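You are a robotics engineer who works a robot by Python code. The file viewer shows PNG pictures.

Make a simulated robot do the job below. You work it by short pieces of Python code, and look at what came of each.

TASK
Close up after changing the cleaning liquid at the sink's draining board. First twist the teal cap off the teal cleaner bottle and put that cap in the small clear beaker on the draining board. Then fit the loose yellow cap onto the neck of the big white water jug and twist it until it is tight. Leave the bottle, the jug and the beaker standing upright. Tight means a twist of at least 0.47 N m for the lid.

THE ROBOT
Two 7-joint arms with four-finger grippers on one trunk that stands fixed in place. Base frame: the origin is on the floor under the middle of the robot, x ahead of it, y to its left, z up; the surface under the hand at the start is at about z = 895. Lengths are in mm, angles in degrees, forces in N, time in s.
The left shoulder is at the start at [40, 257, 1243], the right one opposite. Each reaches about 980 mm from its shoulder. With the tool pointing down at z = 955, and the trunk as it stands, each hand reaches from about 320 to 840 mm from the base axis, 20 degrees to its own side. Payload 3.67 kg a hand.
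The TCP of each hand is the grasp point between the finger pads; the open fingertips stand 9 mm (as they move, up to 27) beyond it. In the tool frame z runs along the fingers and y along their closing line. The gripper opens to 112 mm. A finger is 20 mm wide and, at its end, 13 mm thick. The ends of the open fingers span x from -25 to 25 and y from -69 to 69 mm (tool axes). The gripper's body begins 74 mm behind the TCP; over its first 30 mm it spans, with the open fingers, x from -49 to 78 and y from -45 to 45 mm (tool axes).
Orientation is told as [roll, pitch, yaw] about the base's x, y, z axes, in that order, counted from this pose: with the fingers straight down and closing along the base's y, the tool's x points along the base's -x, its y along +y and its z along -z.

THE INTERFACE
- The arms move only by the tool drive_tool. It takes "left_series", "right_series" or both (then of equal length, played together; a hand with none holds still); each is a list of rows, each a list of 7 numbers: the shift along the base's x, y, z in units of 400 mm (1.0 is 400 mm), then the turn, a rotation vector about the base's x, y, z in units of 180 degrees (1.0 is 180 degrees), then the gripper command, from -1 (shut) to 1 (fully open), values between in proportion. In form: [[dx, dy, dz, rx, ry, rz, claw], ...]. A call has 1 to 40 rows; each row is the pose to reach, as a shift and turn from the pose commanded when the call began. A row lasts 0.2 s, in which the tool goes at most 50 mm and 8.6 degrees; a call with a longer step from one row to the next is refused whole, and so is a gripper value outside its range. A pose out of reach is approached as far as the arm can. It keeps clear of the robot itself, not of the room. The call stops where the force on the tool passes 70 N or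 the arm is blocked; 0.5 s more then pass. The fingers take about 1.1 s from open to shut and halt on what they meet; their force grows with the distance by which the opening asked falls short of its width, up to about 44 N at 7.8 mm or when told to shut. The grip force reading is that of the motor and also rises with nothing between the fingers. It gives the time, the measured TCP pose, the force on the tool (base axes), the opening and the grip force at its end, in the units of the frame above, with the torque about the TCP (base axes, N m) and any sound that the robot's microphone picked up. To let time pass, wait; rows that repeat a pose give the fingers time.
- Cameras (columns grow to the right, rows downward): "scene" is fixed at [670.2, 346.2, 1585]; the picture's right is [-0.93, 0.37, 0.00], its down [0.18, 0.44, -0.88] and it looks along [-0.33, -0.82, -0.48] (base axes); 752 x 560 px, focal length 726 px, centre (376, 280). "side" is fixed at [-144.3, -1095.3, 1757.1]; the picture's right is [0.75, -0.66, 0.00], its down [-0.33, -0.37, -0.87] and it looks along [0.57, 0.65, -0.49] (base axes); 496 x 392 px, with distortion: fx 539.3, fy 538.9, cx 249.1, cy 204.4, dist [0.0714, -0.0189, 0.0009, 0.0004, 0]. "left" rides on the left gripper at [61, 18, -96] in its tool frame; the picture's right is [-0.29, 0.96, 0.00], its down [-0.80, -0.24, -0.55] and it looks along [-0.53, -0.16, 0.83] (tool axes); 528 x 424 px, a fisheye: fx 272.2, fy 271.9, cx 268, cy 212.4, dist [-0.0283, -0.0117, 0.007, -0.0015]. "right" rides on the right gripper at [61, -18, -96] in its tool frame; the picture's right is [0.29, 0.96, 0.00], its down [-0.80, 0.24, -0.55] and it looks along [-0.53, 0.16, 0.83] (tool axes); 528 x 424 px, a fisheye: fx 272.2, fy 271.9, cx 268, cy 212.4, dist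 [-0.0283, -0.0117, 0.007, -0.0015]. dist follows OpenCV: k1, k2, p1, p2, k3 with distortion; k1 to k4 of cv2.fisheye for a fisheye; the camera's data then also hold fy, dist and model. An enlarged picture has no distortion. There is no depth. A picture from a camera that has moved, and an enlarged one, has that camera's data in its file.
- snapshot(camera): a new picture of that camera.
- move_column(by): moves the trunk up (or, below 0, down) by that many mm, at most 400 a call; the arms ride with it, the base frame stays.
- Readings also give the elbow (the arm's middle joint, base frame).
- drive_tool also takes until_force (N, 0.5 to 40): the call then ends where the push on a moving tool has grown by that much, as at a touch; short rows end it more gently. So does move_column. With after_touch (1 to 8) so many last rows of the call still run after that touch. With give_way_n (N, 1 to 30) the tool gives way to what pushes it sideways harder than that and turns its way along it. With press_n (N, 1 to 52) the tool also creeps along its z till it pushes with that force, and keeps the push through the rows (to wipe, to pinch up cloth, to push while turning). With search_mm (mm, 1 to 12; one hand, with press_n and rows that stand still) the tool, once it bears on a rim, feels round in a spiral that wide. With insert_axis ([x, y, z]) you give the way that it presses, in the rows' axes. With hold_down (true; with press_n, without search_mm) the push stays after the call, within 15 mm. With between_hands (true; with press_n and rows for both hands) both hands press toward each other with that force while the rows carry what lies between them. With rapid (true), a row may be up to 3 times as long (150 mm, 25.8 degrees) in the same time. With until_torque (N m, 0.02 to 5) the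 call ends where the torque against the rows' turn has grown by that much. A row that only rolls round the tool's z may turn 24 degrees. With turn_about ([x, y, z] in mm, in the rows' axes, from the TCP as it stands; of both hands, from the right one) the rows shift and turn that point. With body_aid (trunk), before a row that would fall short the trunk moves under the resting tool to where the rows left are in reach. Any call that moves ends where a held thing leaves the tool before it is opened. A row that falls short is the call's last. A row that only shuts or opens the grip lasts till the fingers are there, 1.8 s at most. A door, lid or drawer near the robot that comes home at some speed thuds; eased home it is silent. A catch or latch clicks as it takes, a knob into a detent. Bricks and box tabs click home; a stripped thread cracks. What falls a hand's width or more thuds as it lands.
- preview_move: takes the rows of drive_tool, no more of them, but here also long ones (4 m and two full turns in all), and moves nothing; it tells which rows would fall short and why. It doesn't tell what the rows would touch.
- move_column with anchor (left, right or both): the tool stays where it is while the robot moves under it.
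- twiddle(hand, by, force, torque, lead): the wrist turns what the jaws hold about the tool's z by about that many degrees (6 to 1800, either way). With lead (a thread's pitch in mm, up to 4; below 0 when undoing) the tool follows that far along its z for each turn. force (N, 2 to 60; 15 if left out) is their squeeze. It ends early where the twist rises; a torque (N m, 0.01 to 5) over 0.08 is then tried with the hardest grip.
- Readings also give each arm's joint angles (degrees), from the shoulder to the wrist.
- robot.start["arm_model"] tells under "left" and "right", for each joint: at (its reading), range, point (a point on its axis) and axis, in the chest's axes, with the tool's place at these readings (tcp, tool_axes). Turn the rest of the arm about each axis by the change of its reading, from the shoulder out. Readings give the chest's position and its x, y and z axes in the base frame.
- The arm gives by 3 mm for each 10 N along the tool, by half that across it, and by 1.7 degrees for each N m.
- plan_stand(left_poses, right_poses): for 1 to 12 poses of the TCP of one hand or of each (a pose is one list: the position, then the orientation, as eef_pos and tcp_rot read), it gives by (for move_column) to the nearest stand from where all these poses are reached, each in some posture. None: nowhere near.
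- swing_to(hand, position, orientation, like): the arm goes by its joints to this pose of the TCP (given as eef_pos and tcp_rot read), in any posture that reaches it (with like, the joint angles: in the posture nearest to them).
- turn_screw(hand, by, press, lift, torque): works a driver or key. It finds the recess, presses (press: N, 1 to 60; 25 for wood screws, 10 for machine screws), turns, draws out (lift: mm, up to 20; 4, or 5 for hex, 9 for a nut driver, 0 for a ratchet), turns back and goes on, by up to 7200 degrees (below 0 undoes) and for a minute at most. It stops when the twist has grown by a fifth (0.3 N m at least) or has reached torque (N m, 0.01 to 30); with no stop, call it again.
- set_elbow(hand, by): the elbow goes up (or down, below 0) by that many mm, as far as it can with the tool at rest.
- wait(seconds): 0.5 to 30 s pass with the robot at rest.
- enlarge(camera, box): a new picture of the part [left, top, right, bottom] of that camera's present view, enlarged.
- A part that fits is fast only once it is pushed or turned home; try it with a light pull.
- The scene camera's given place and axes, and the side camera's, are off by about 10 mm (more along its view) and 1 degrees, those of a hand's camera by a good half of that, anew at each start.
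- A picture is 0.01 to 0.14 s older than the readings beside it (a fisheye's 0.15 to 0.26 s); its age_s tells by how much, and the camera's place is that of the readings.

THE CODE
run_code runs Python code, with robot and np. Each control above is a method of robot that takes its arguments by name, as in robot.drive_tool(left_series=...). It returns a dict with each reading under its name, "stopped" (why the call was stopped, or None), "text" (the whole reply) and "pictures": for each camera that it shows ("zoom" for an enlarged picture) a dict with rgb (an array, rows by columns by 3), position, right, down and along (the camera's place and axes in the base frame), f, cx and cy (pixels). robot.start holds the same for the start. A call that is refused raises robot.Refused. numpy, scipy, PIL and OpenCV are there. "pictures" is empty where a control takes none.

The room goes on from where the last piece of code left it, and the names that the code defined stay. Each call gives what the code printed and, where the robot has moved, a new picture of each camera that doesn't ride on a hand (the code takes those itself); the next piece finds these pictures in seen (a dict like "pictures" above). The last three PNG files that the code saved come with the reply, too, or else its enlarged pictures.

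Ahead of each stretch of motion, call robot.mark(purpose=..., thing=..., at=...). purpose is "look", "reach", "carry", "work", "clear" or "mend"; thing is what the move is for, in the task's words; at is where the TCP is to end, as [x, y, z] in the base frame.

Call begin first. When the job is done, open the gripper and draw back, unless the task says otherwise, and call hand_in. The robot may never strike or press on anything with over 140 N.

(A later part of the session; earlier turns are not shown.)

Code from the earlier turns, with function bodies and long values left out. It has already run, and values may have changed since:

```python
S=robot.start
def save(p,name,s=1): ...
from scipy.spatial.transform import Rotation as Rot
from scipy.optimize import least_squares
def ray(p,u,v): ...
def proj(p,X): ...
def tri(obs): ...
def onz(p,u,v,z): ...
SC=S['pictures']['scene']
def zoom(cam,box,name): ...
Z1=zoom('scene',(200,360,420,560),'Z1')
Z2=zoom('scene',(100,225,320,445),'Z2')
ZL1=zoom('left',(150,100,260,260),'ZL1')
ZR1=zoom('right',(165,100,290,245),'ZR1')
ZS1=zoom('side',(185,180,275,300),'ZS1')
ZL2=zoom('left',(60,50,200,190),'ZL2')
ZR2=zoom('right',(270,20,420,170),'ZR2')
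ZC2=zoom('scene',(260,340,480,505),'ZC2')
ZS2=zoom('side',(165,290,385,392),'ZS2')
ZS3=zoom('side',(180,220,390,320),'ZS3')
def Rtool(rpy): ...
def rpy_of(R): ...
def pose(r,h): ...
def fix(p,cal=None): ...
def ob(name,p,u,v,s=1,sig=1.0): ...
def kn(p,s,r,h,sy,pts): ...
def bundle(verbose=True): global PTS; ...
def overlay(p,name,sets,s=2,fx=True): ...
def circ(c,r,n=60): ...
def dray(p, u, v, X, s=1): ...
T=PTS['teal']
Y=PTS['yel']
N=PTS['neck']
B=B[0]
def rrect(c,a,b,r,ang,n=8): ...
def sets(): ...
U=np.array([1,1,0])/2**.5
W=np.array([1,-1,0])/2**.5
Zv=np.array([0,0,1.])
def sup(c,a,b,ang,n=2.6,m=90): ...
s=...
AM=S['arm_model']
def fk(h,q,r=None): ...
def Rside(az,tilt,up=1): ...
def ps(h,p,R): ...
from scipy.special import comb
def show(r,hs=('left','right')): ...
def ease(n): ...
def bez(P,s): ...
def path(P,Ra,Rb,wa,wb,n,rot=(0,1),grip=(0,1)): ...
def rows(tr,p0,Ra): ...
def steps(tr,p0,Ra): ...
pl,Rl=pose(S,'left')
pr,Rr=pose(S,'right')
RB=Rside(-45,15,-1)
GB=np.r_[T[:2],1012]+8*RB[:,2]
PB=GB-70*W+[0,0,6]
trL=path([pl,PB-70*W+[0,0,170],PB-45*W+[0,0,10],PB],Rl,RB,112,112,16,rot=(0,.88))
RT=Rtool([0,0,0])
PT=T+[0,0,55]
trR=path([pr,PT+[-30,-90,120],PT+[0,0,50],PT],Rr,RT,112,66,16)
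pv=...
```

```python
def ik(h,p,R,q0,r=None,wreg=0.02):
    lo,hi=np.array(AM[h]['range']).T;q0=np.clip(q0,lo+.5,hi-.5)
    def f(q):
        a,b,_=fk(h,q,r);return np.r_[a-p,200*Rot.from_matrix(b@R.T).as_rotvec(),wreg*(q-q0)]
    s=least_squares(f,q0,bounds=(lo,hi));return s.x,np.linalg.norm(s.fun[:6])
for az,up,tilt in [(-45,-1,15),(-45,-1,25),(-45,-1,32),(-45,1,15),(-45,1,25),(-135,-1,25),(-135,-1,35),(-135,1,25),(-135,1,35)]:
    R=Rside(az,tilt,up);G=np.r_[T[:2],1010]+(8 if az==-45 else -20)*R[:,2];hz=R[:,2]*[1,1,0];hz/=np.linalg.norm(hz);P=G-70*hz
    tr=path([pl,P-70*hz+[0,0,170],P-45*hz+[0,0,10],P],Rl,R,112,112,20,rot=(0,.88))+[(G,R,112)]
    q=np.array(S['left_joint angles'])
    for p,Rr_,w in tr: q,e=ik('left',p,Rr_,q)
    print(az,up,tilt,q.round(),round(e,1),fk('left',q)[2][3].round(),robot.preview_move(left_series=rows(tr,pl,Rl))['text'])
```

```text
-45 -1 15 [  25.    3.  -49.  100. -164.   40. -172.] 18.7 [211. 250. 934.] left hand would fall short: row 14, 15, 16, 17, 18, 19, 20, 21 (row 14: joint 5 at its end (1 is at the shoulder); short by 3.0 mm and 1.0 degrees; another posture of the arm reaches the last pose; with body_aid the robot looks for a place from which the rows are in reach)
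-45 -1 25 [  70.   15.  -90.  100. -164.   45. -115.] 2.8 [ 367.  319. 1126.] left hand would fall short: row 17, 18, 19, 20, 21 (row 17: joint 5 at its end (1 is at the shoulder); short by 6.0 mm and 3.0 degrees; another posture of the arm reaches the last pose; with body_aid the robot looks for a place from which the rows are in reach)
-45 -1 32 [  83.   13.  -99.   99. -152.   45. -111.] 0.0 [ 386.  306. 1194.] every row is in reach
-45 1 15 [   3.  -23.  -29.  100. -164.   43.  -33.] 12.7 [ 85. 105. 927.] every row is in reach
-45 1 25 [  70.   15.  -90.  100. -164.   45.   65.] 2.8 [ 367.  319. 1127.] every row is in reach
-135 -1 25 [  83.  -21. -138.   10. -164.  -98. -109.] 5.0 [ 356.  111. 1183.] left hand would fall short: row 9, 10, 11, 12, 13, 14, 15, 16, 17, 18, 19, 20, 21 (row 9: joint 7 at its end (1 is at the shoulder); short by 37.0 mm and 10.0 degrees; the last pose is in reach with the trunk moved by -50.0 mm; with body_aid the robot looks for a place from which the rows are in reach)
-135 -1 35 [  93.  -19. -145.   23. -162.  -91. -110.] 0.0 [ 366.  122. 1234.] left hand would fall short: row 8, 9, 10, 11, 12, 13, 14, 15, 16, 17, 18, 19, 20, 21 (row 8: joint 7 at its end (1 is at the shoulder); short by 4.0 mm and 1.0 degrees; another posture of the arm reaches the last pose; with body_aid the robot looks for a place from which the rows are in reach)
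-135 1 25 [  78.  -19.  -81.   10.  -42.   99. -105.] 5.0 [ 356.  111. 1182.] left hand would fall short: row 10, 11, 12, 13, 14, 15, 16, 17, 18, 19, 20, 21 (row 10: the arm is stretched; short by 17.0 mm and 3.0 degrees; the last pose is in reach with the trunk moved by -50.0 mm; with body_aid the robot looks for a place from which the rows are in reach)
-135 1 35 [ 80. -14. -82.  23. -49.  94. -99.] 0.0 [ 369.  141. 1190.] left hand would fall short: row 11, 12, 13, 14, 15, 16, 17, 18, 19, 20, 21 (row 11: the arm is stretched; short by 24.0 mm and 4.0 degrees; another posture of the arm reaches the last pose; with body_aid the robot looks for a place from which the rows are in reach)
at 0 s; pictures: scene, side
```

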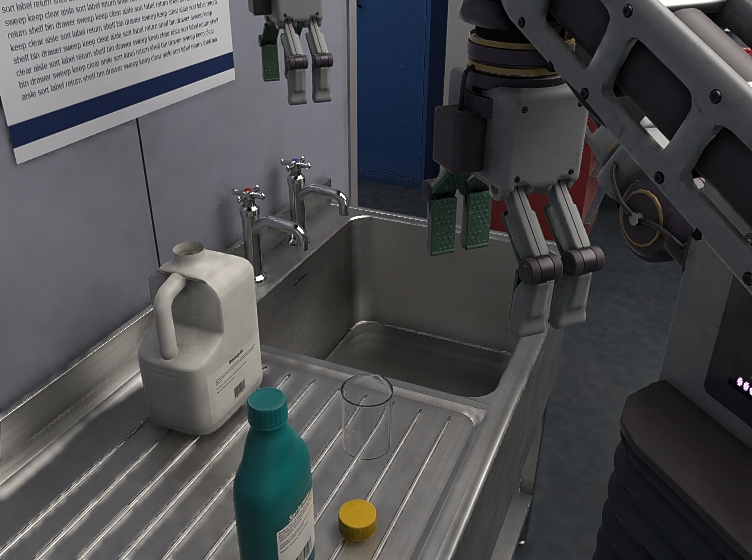

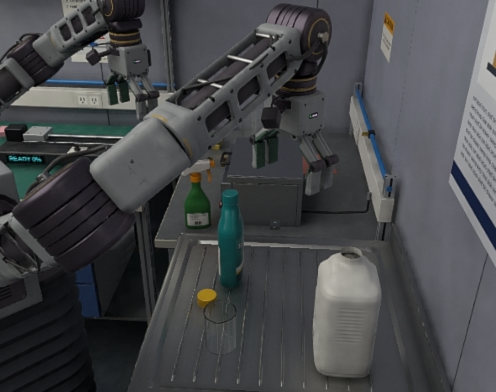

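```python
RB=Rside(-45,32,-1)
GB=np.r_[T[:2],1003]+6*RB[:,2]
PB=GB-66*W+[0,0,20]
trL=path([pl,PB-60*W+[0,0,170],PB-35*W+[0,0,20],PB],Rl,RB,112,112,16,rot=(0,.9))
trR=path([pr,PT+[-30,-90,120],PT+[0,0,50],PT],Rr,RT,112,66,16)
print(steps(trL,pl,Rl),steps(trR,pr,Rr))
pv=robot.preview_move(left_series=rows(trL+[(GB,RB,112)],pl,Rl),right_series=rows(trR+[(T+[0,0,9],RT,66)],pr,Rr));print(pv['text'])
def snap(cam):
    p=robot.snapshot(camera=cam)['pictures'][cam];p['cam']=cam;return p
def zoom(cam,box,name=None,s=1):
    p=robot.enlarge(camera=cam,box=[int(b) for b in box])['pictures']['zoom'];p['cam']=cam
    if name: save(p,name,s)
    return p
def zoomat(cam,X,half,name=None,s=1):
    p=snap(cam);u,v=proj(fix(p),X)[0];H,Wd=p['rgb'].shape[:2]
    return zoom(cam,(max(0,u-half),max(0,v-half),min(Wd,u+half),min(H,v+half)),name,s)
if pv['text'].startswith('every'):
    robot.mark(purpose='reach',thing='teal cleaner bottle and its teal cap',at=[float(v) for v in GB])
    last=robot.drive_tool(left_series=rows(trL,pl,Rl),right_series=rows(trR,pr,Rr));show(last)
    A1=last;L1=snap('left');R1=snap('right')
    s=[(sup([*T[:2],z],50.5,31.5,45),'yellow') for z in (897,1000,1040)]+[(circ(T-[0,0,1],19.2),'red'),(circ(T-[0,0,22],19.2),'red')]
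    overlay(L1,'o1',s,2);overlay(R1,'o2',s[3:],2)
```

```text
(np.float64(40.7), np.float64(6.3)) (np.float64(45.8), np.float64(0.0))
every row is in reach
t 4.8 stopped None
left [519.8, -168.3, 1020.9] [0.0, -57.9, -45.0] F [-0.1, 0.7, 0.2] T [0.0, 0.02, -0.01] w 111.8 g 0.1 q [91.3, 20.9, -105.5, 114.8, -155.0, 48.5, -99.8] el [382.1, 352.9, 1242.1]
right [563.8, -210.0, 1203.7] [0.0, 0.1, -0.2] F [0.1, -0.1, -0.3] T [-0.02, 0.04, 0.01] w 65.6 g 0.0 q [-42.8, 139.8, 54.0, 96.0, 123.7, -85.6, 43.3] el [248.9, -462.8, 1438.0]
["left joints allow a turn about the tool's z of: [120.0, -330.0]", "right joints allow a turn about the tool's z of: [130.0, -220.0]", 'trunk travel left (down, up): [-364.0, 150.0]', 'chest position: [6.0, -0.3, 1242.4]']
at 5 s; pictures: scene, side, o1.png, o2.png
```

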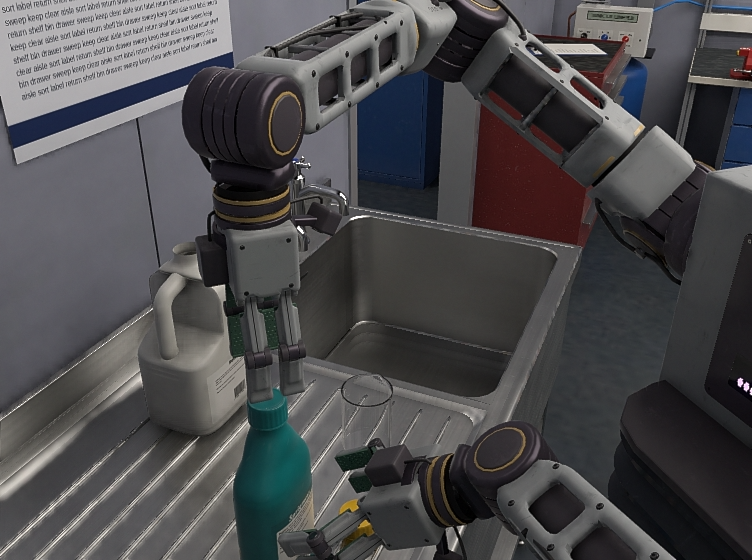

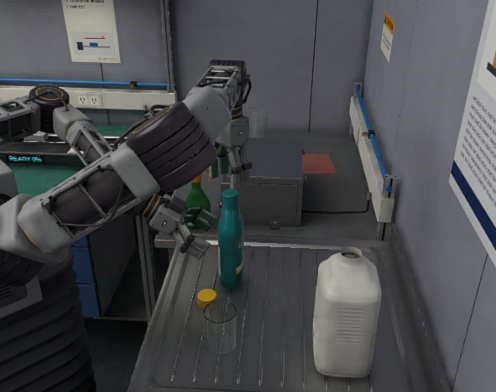

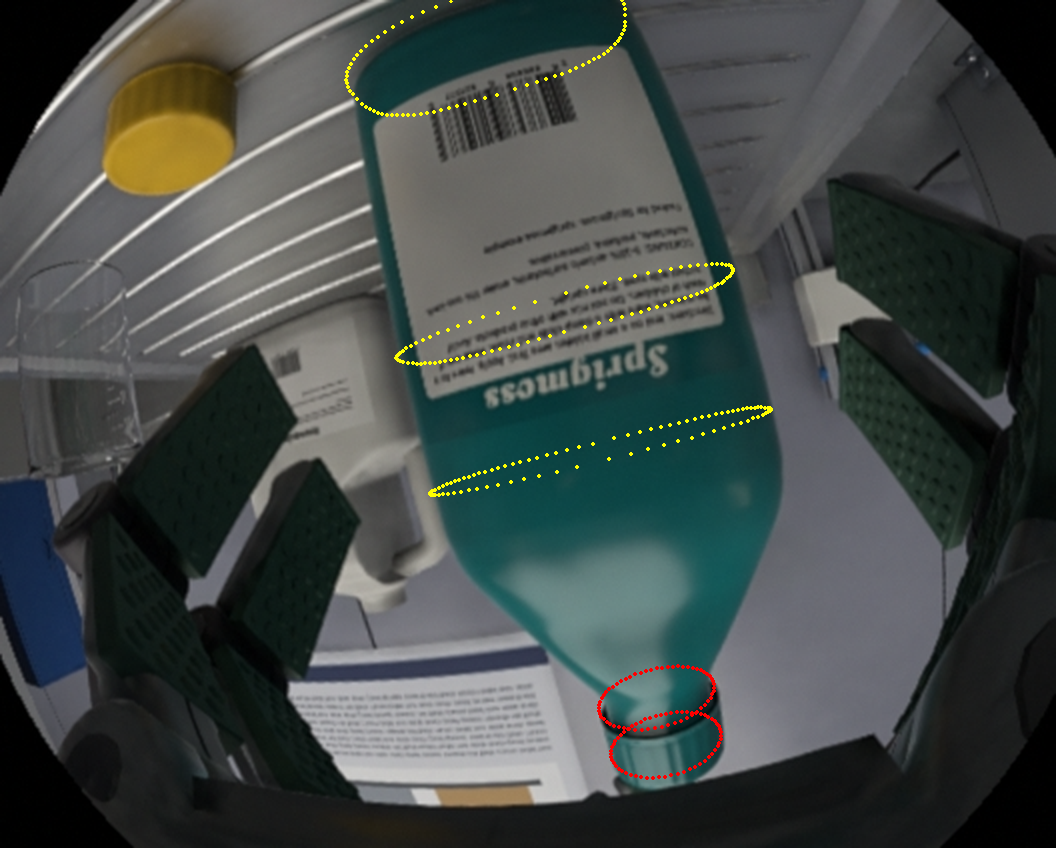

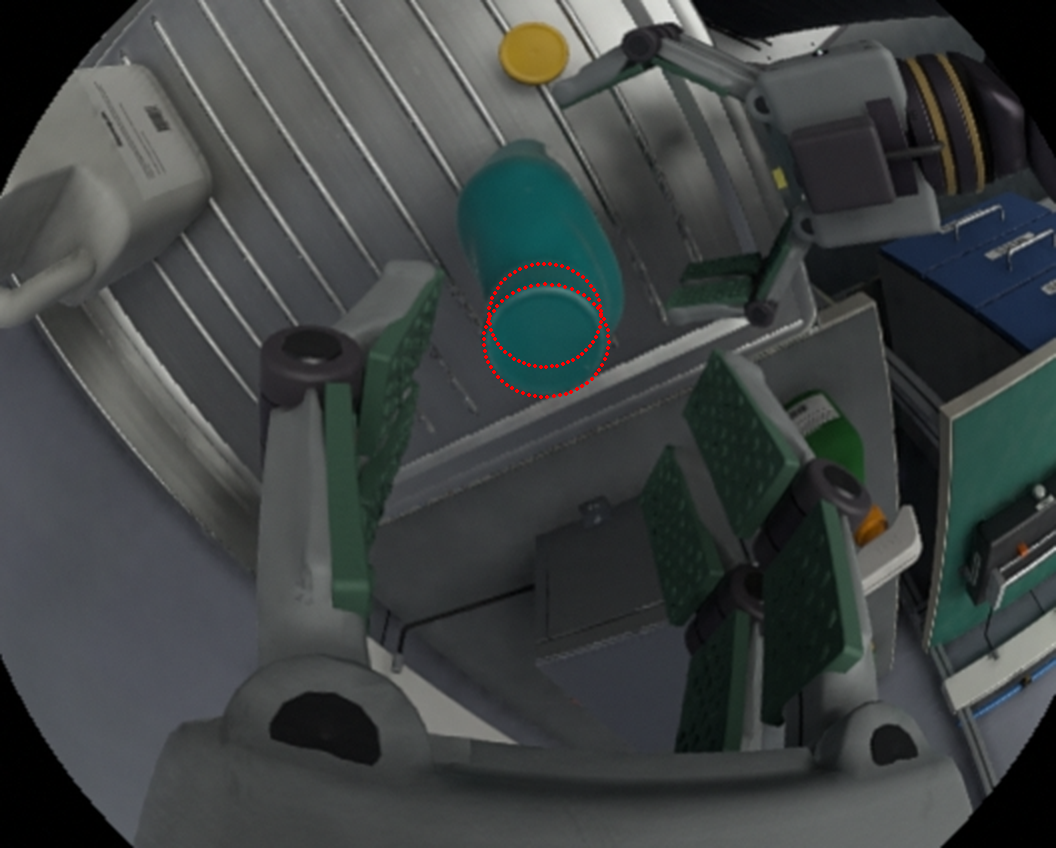

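```python
def tipext(p,r,h,pts,s=2):
    t,R=pose(r,h);out=[]
    for x,(u,v) in pts:
        o,d=ray(fix(p),(u+.5)/s-.5,(v+.5)/s-.5);o=R.T@(o-t);d=R.T@d
        k=(x-o[0])/d[0];out.append((o+k*d).round(1))
    return out
print(tipext(R1,A1,'right',[(25,(441,273)),(25,(716,351)),(5,(683,413)),(-5,(669,446)),(-25,(641,497))]))
pl,Rl=pose(last,'left');pr,Rr=pose(last,'right')
GT=T+[0,0,10]
trL=path([pl,PB+30*W-[0,0,12],GB],Rl,RB,112,112,7)
trR=path([pr,GT+[0,0,25],GT],Rr,RT,66,52,7)
robot.mark(purpose='reach',thing='teal cleaner bottle and its teal cap',at=[float(v) for v in GB])
last=robot.drive_tool(left_series=rows(trL,pl,Rl),right_series=rows(trR,pr,Rr));show(last);print(GB,GT)
A2=last;L2=snap('left');R2=snap('right')
overlay(L2,'o1',s,2);overlay(R2,'o2',s[3:],2);Zt=zoomat('scene',T,65,'o3')
```

```text
[array([ 25. , -35.8,  20.3]), array([25. , 31.1, 21.7]), array([ 5. , 31.7, 24. ]), array([-5. , 31.8, 22.6]), array([-25. ,  32.4,  24.2])]
t 6.6 stopped None
left [570.7, -216.6, 999.4] [0.1, -57.7, -44.9] F [0.0, 0.2, -0.4] T [-0.02, 0.0, 0.0] w 111.8 g 0.0 q [89.0, 12.2, -105.6, 100.0, -153.3, 43.0, -102.2] el [390.6, 298.8, 1229.8]
right [566.6, -214.5, 1153.5] [0.0, -0.2, 0.5] F [0.4, 1.0, 0.8] T [0.0, 0.0, -0.01] w 51.9 g 0.0 q [-45.3, 139.0, 51.7, 98.9, 120.9, -80.5, 43.6] el [255.5, -464.9, 1425.1]
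["left joints allow a turn about the tool's z of: [120.0, -330.0]", "right joints allow a turn about the tool's z of: [130.0, -220.0]", 'trunk travel left (down, up): [-364.0, 150.0]', 'chest position: [6.6, -2.1, 1242.1]']
[ 569.53840669 -216.34858797  999.82048441] [ 565.94044333 -212.75062461 1155.57049728]
at 7 s; pictures: scene, side, o1.png, o2.png, o3.png
```

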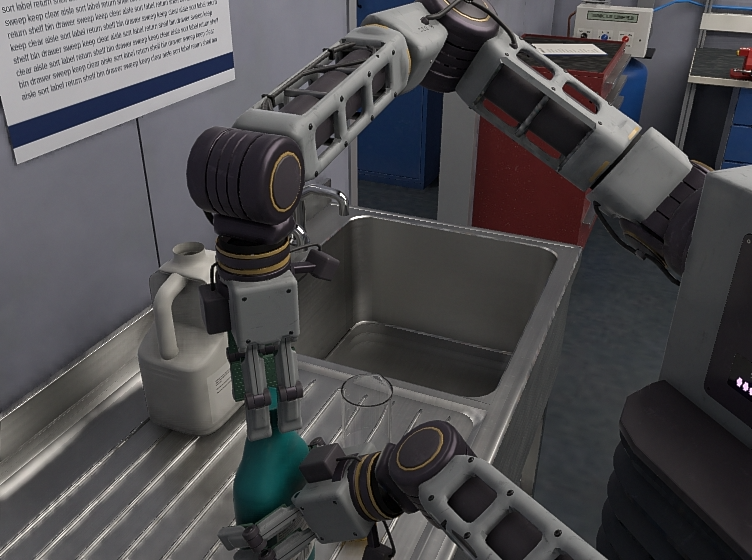

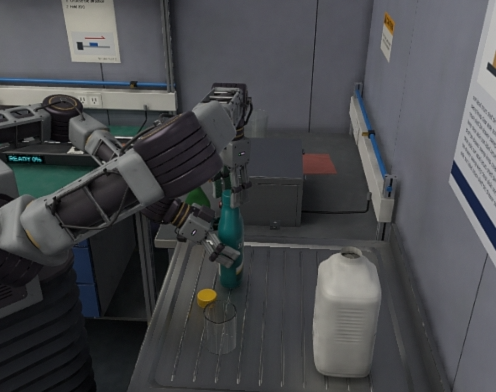

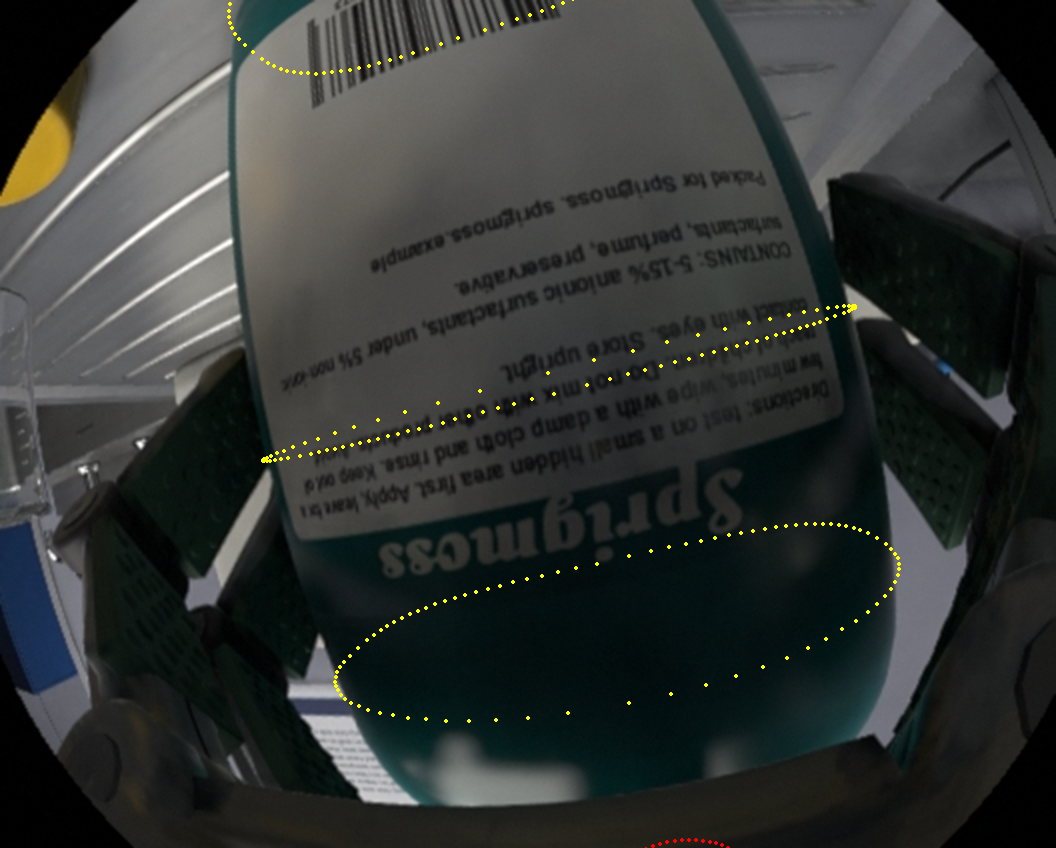

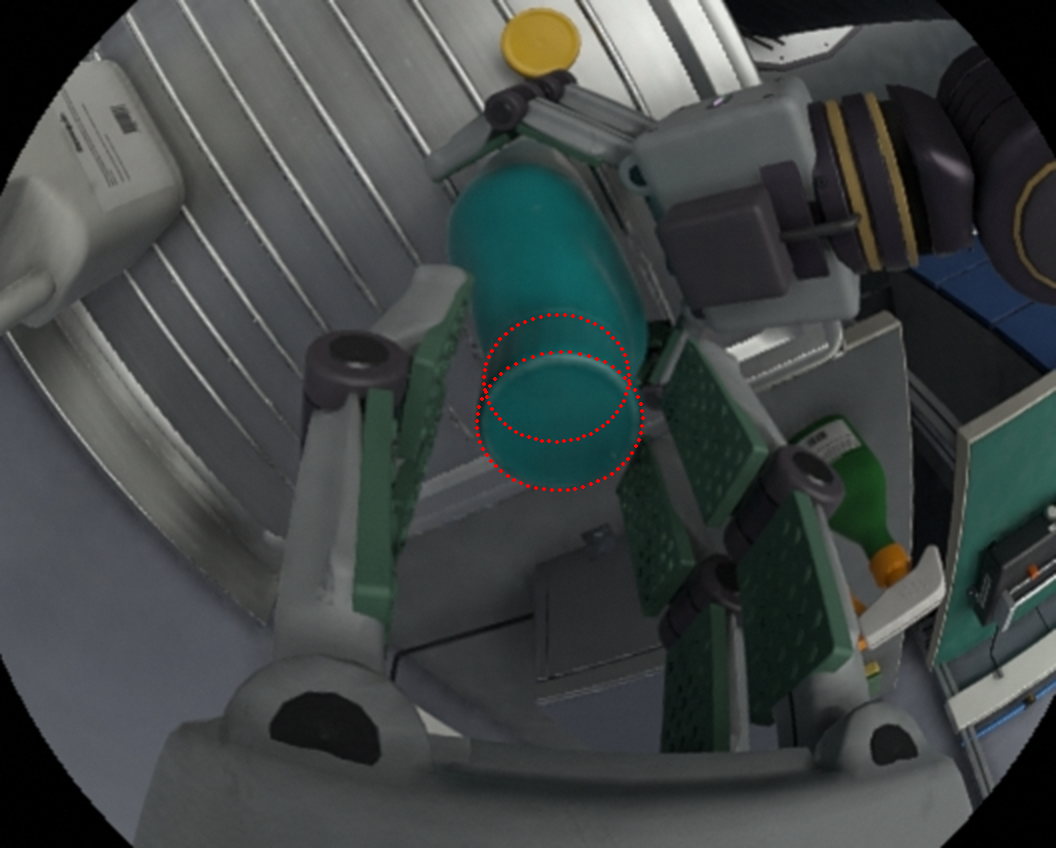

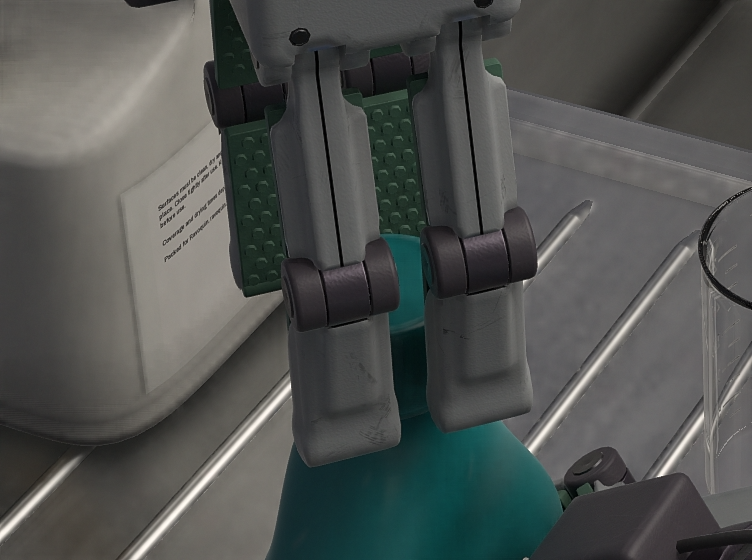

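```python
def cl(w): return float(np.clip(w/56-1,-1,1))
def row(d=(0,0,0),rz=0,w=0,rx=0,ry=0): return [d[0]/400,d[1]/400,d[2]/400,rx/180,ry/180,rz/180,cl(w)]
d=(-0.3,1.8,1.2)
last=robot.drive_tool(left_series=[row(w=102),row(w=96),row(w=0)],right_series=[row(d,w=52)]*3);show(last)
A3=last;R3=snap('right')
t,R=pose(last,'right')
overlay(R3,'o2',s[3:]+[(circ(np.r_[t[:2],T[2]-1],19.2),'yellow')],2)
```

```text
t 7.6 stopped None
left [569.6, -216.9, 999.5] [0.2, -58.2, -45.2] F [0.6, -1.1, 2.5] T [0.04, 0.01, 0.03] w 98.3 g 43.0 q [88.8, 12.4, -105.6, 100.2, -154.0, 42.9, -102.0] el [390.3, 300.9, 1227.1]
right [566.2, -211.6, 1155.4] [0.0, -0.2, 0.5] F [0.4, -0.7, -0.3] T [0.02, -0.05, -0.02] w 51.9 g 0.0 q [-45.3, 139.3, 51.8, 98.8, 121.2, -80.6, 43.8] el [254.8, -467.6, 1429.2]
["left joints allow a turn about the tool's z of: [120.0, -330.0]", "right joints allow a turn about the tool's z of: [130.0, -220.0]", 'trunk travel left (down, up): [-364.0, 150.0]', 'chest position: [6.4, -2.2, 1242.2]']
at 8 s; pictures: scene, side, o2.png
```

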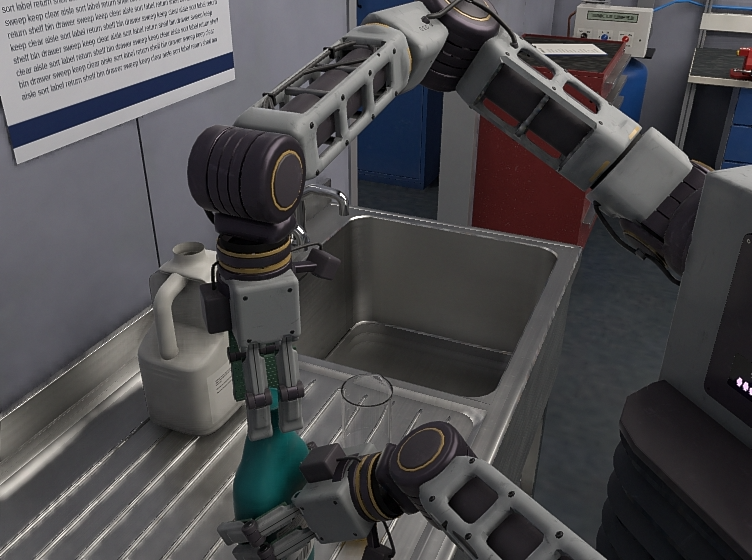

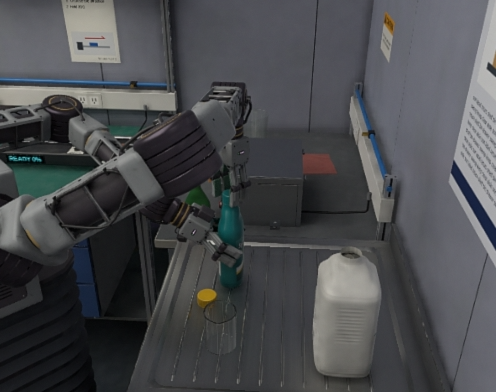

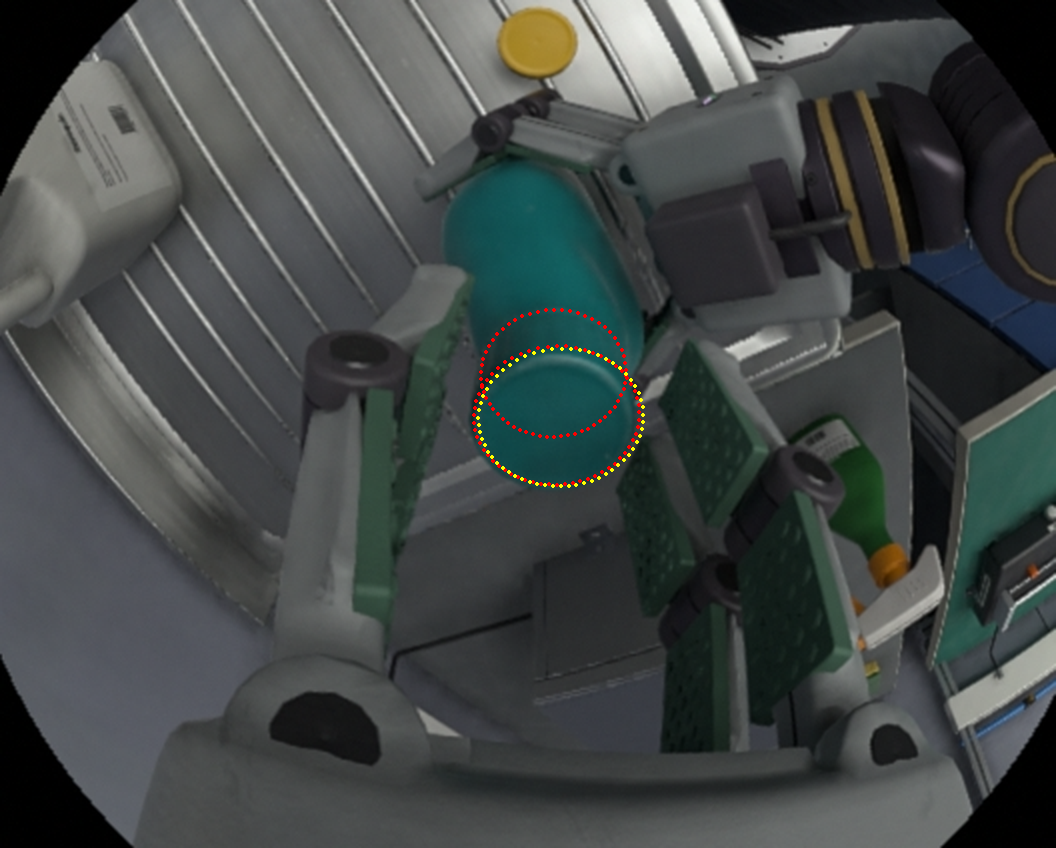

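```python
robot.mark(purpose='work',thing='teal cap',at=[566.,-212.,1157.])
d=np.array([-0.2,-0.7,0])
rs=[row(d,w=40),row(d,w=0)]+[row(d+[0,0,a/360*3],rz=a,w=0) for a in (2,6,12,20,30,42,54,60)]
last=robot.drive_tool(right_series=rs);show(last)
R4=snap('right');overlay(R4,'o2',s[2:],2);Zt=zoomat('scene',T,75,'o3')
```

```text
t 10.6 stopped None
left [569.2, -216.4, 999.6] [0.3, -58.4, -45.0] F [-0.1, -0.3, 2.7] T [-0.08, -0.13, 0.09] w 98.3 g 43.1 q [88.8, 12.4, -105.5, 100.3, -154.3, 43.1, -101.9] el [392.9, 302.5, 1225.4]
right [565.6, -211.6, 1157.0] [0.2, -0.1, 60.4] F [0.8, 0.6, 1.9] T [0.02, 0.23, -0.03] w 37.9 g 44.6 q [-50.3, 136.6, 58.6, 98.7, 117.2, -84.4, -14.3] el [261.5, -475.9, 1405.3]
["right joints allow a turn about the tool's z of: [190.0, -160.0]", 'trunk travel left (down, up): [-364.0, 150.0]', 'chest position: [7.1, -1.4, 1240.8]']
at 11 s; pictures: scene, side, o2.png, o3.png
```

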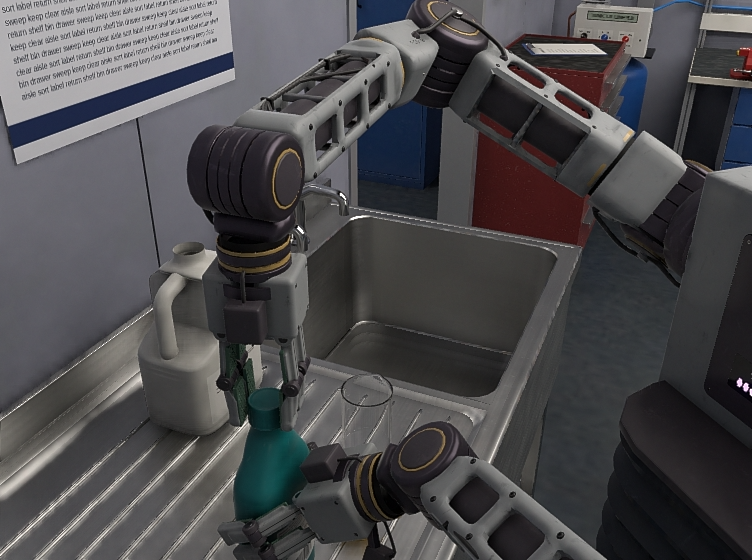

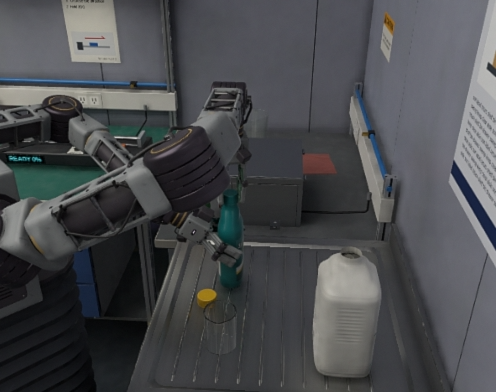

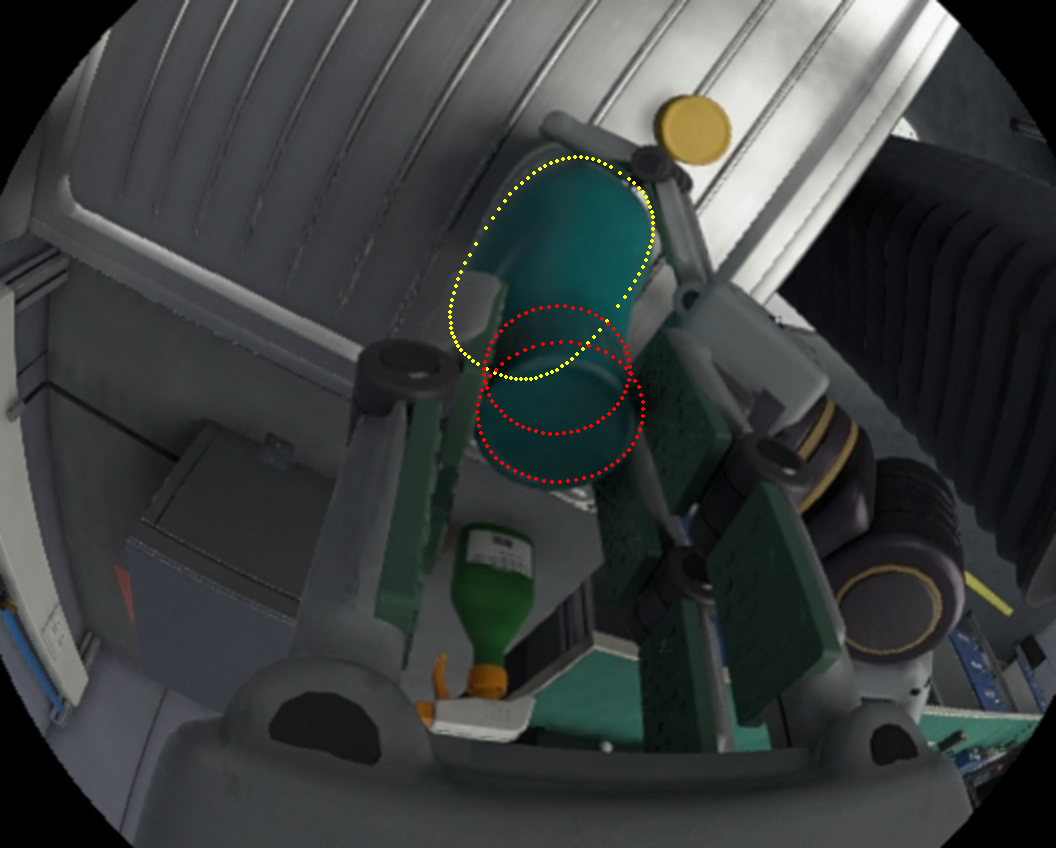

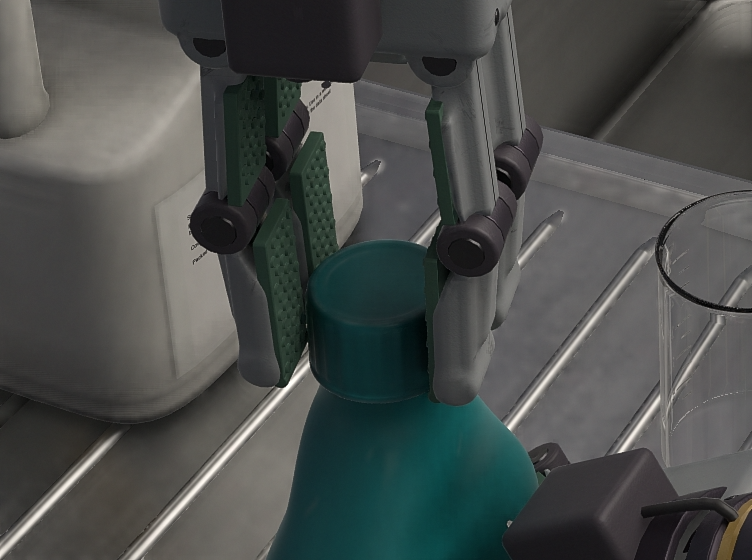

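```python
robot.mark(purpose='work',thing='teal cap',at=[566.,-212.,1163.])
last=robot.twiddle(hand='right',by=-720,force=30,torque=1.0,lead=-3);show(last)
R5=snap('right');save(R5,'o2',2);Zt=zoomat('scene',T,75,'o3')
```

```text
t 25.1 stopped it has come off its thread and is still held
left [571.3, -215.2, 999.5] [0.2, -58.1, -45.1] F [-1.4, 0.1, 1.8] T [-0.01, 0.04, 0.02] w 98.3 g 43.1 q [89.1, 12.4, -105.5, 100.3, -153.5, 43.0, -102.2] el [392.1, 300.6, 1226.2]
right [565.9, -210.1, 1165.9] [-0.1, -0.1, -159.4] F [0.0, 1.0, 0.6] T [-0.01, 0.0, 0.02] w 37.9 g 44.0 q [-53.2, 135.7, 63.5, 97.9, 115.2, -87.5, -153.6] el [262.8, -480.7, 1394.0]
['trunk travel left (down, up): [-363.0, 151.0]', 'chest position: [5.8, -2.1, 1240.0]', 'fingers rolled: -320.0', 'strokes: 3', 'stopped: it has come off its thread and is still held']
at 25 s; pictures: scene, side, o2.png, o3.png
```

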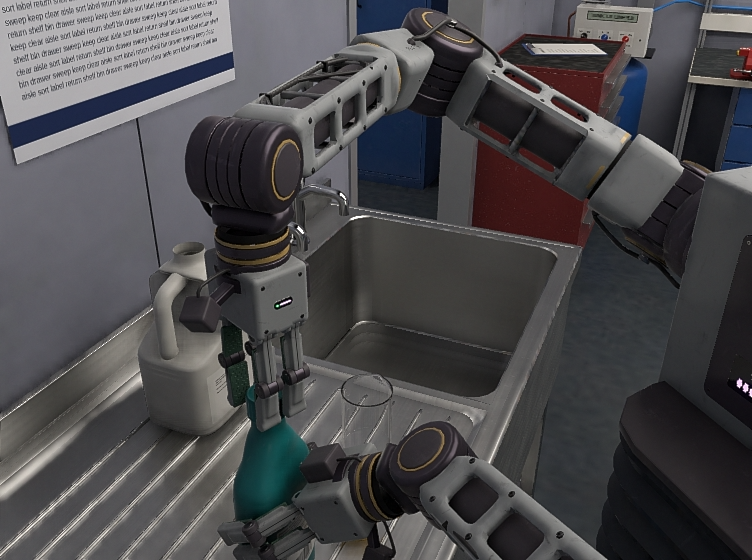

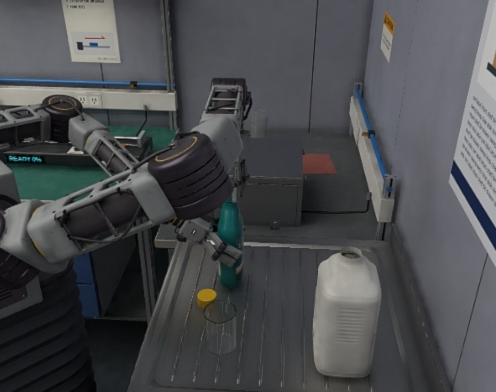

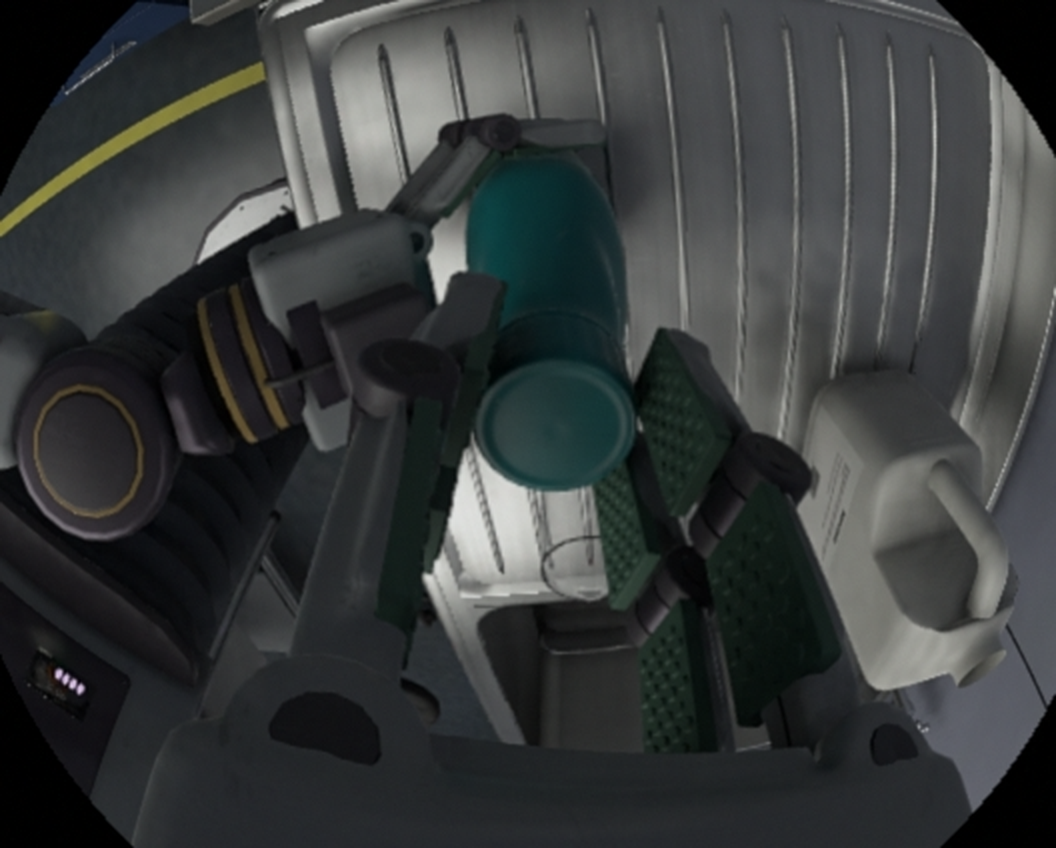

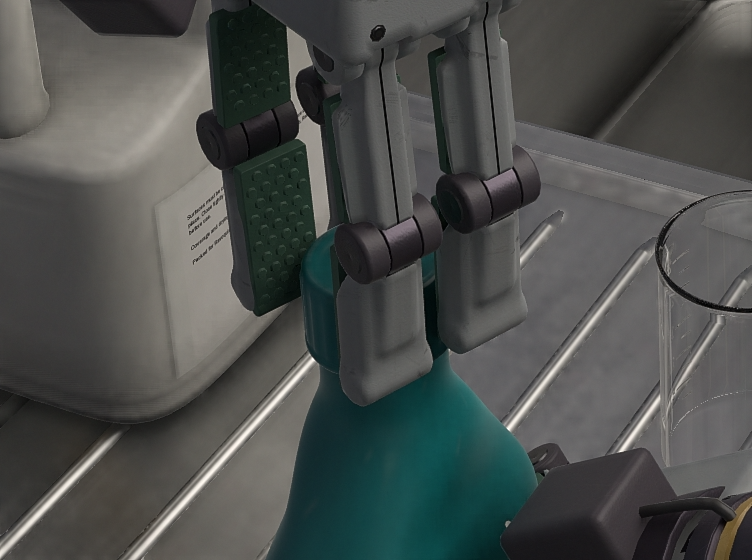

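```python
bot=sup([*T[:2],0],50.5,31.5,45,m=200)[:,:2]
def boxd(P,x0,x1,y0,y1):
    dx=np.maximum(np.maximum(x0-P[:,0],P[:,0]-x1),0);dy=np.maximum(np.maximum(y0-P[:,1],P[:,1]-y1),0);return np.hypot(dx,dy).min().round(1)
for yaw in range(0,140,15):
    P=(bot-Y[:2])@Rtool([0,0,yaw])[:2,:2]
    print(yaw,'bbox',boxd(P,-49,78,-45,45),'body',boxd(P,-35,35,-40,40),'box',boxd(P,-52,0,-22,22),'cam',boxd(P,30,90,-45,10),'fing',boxd(P,-28,28,-49,49))
pl,Rl=pose(last,'left');pr,Rr=pose(last,'right')
RY=Rtool([0,0,105])
GBk=B+[0,0,34]
up=[(pr+[0,0,z],Rr,0) for z in (4,12,24)]
p1=pr+[0,0,24]
P=[p1,p1+[0,0,60],B+[0,0,230],B+[0,0,110],GBk]
n=14;t=np.arange(1,n+1)/n;sN=np.sin(t*np.pi/2)*0.75+0.25*t*t*(3-2*t)
car=path(P,Rr,RY,0,0,n,rot=(0,1))
X=bez(P,sN);trR=up+[(X[i],car[i][1],0) for i in range(n)]
HL=310*U+375*W+[0,0,1090]
trL=[(pl,Rl,0)]*2+[(pl,Rl,112)]*4+path([pl,pl-80*W+[0,0,20],pl-130*W+[0,0,45],HL],Rl,Rl,112,112,11)
print(steps(trL,pl,Rl),steps(trR,pr,Rr),len(trL),len(trR))
print(np.array([t[0] for t in trR]).round())
pv=robot.preview_move(left_series=rows(trL,pl,Rl),right_series=rows(trR,pr,Rr));print(pv['text'])
```

```text
0 bbox 11.7 body 25.7 box 8.7 cam 90.9 fing 32.7
15 bbox 13.3 body 27.3 box 10.3 cam 92.3 fing 34.3
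30 bbox 9.1 body 23.1 box 6.5 cam 88.1 fing 30.1
45 bbox 0.0 body 14.1 box 8.6 cam 78.3 fing 20.2
60 bbox 0.0 body 9.3 box 18.7 cam 65.5 fing 9.4
75 bbox 8.2 body 13.5 box 31.2 cam 51.7 fing 6.2
90 bbox 15.7 body 20.7 box 38.7 cam 37.6 fing 11.7
105 bbox 17.3 body 22.3 box 40.5 cam 24.2 fing 13.3
120 bbox 13.1 body 18.1 box 41.9 cam 13.3 fing 9.1
135 bbox 3.2 body 10.6 box 45.1 cam 3.2 fing 6.3
(np.float64(27.9), np.float64(0.0)) (np.float64(43.1), np.float64(8.5)) 17 17
[[ 566. -210. 1170.]
 [ 566. -210. 1178.]
 [ 566. -210. 1190.]
 [ 559. -217. 1207.]
 [ 540. -236. 1216.]
 [ 513. -263. 1215.]
 [ 484. -293. 1206.]
 [ 456. -320. 1188.]
 [ 433. -344. 1165.]
 [ 416. -361. 1138.]
 [ 405. -371. 1111.]
 [ 399. -377. 1085.]
 [ 396. -380. 1063.]
 [ 395. -381. 1045.]
 [ 395. -381. 1032.]
 [ 395. -381. 1025.]
 [ 395. -381. 1022.]]
every row is in reach
at 25 s; pictures: scene, side
```

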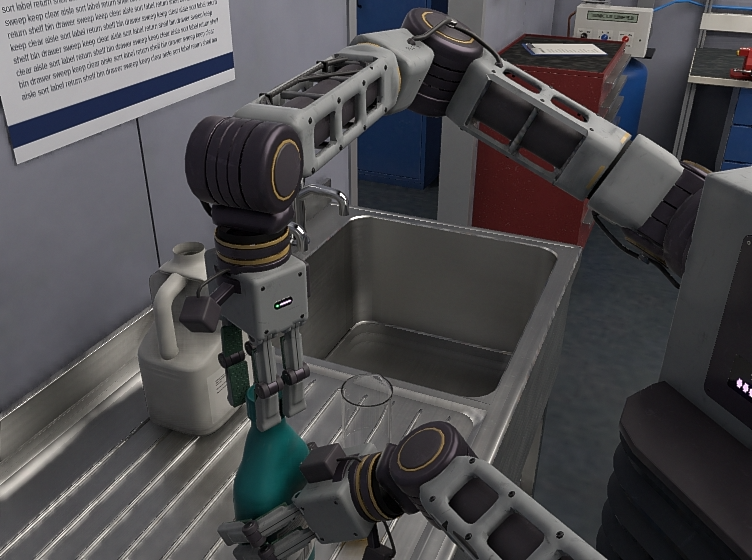

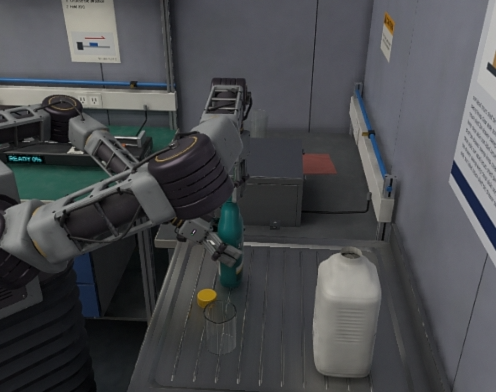

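```python
trL=[(pl,Rl,88)]*2+[(pl,Rl,112)]*5+path([pl,pl-80*W+[0,0,20],pl-130*W+[0,0,45],HL],Rl,Rl,112,112,10)
print(steps(trL,pl,Rl))
robot.mark(purpose='carry',thing='teal cap',at=[float(v) for v in GBk])
last=robot.drive_tool(left_series=rows(trL,pl,Rl),right_series=rows(trR,pr,Rr));show(last)
A6=last;R6=snap('right');overlay(R6,'o2',[(circ(B,35),'red'),(circ([*B[:2],894],34),'yellow')],2);Zt=zoomat('scene',B,75,'o3');Zs=zoomat('side',B,55,'o1')
```

```text
(np.float64(30.5), np.float64(0.0))
t 28.9 stopped None
left [483.6, -47.2, 1090.3] [0.2, -58.1, -45.2] F [-0.1, -0.6, 0.5] T [-0.03, -0.03, -0.02] w 112.0 g 0.0 q [101.5, 44.0, -106.0, 134.6, -146.1, 45.8, -106.3] el [313.4, 477.5, 1290.0]
right [395.3, -382.4, 1019.8] [0.0, 0.1, 104.8] F [-0.7, -0.3, -0.4] T [0.01, 0.02, 0.02] w 37.9 g 44.1 q [-41.5, 87.6, 42.5, 131.1, 89.1, -91.9, -65.4] el [63.4, -610.1, 1233.3]
["left joints allow a turn about the tool's z of: [110.0, -350.0]", "right joints allow a turn about the tool's z of: [230.0, -100.0]", 'trunk travel left (down, up): [-363.0, 151.0]', 'chest position: [4.7, -1.9, 1242.0]']
at 29 s; pictures: scene, side, o2.png, o3.png, o1.png
```

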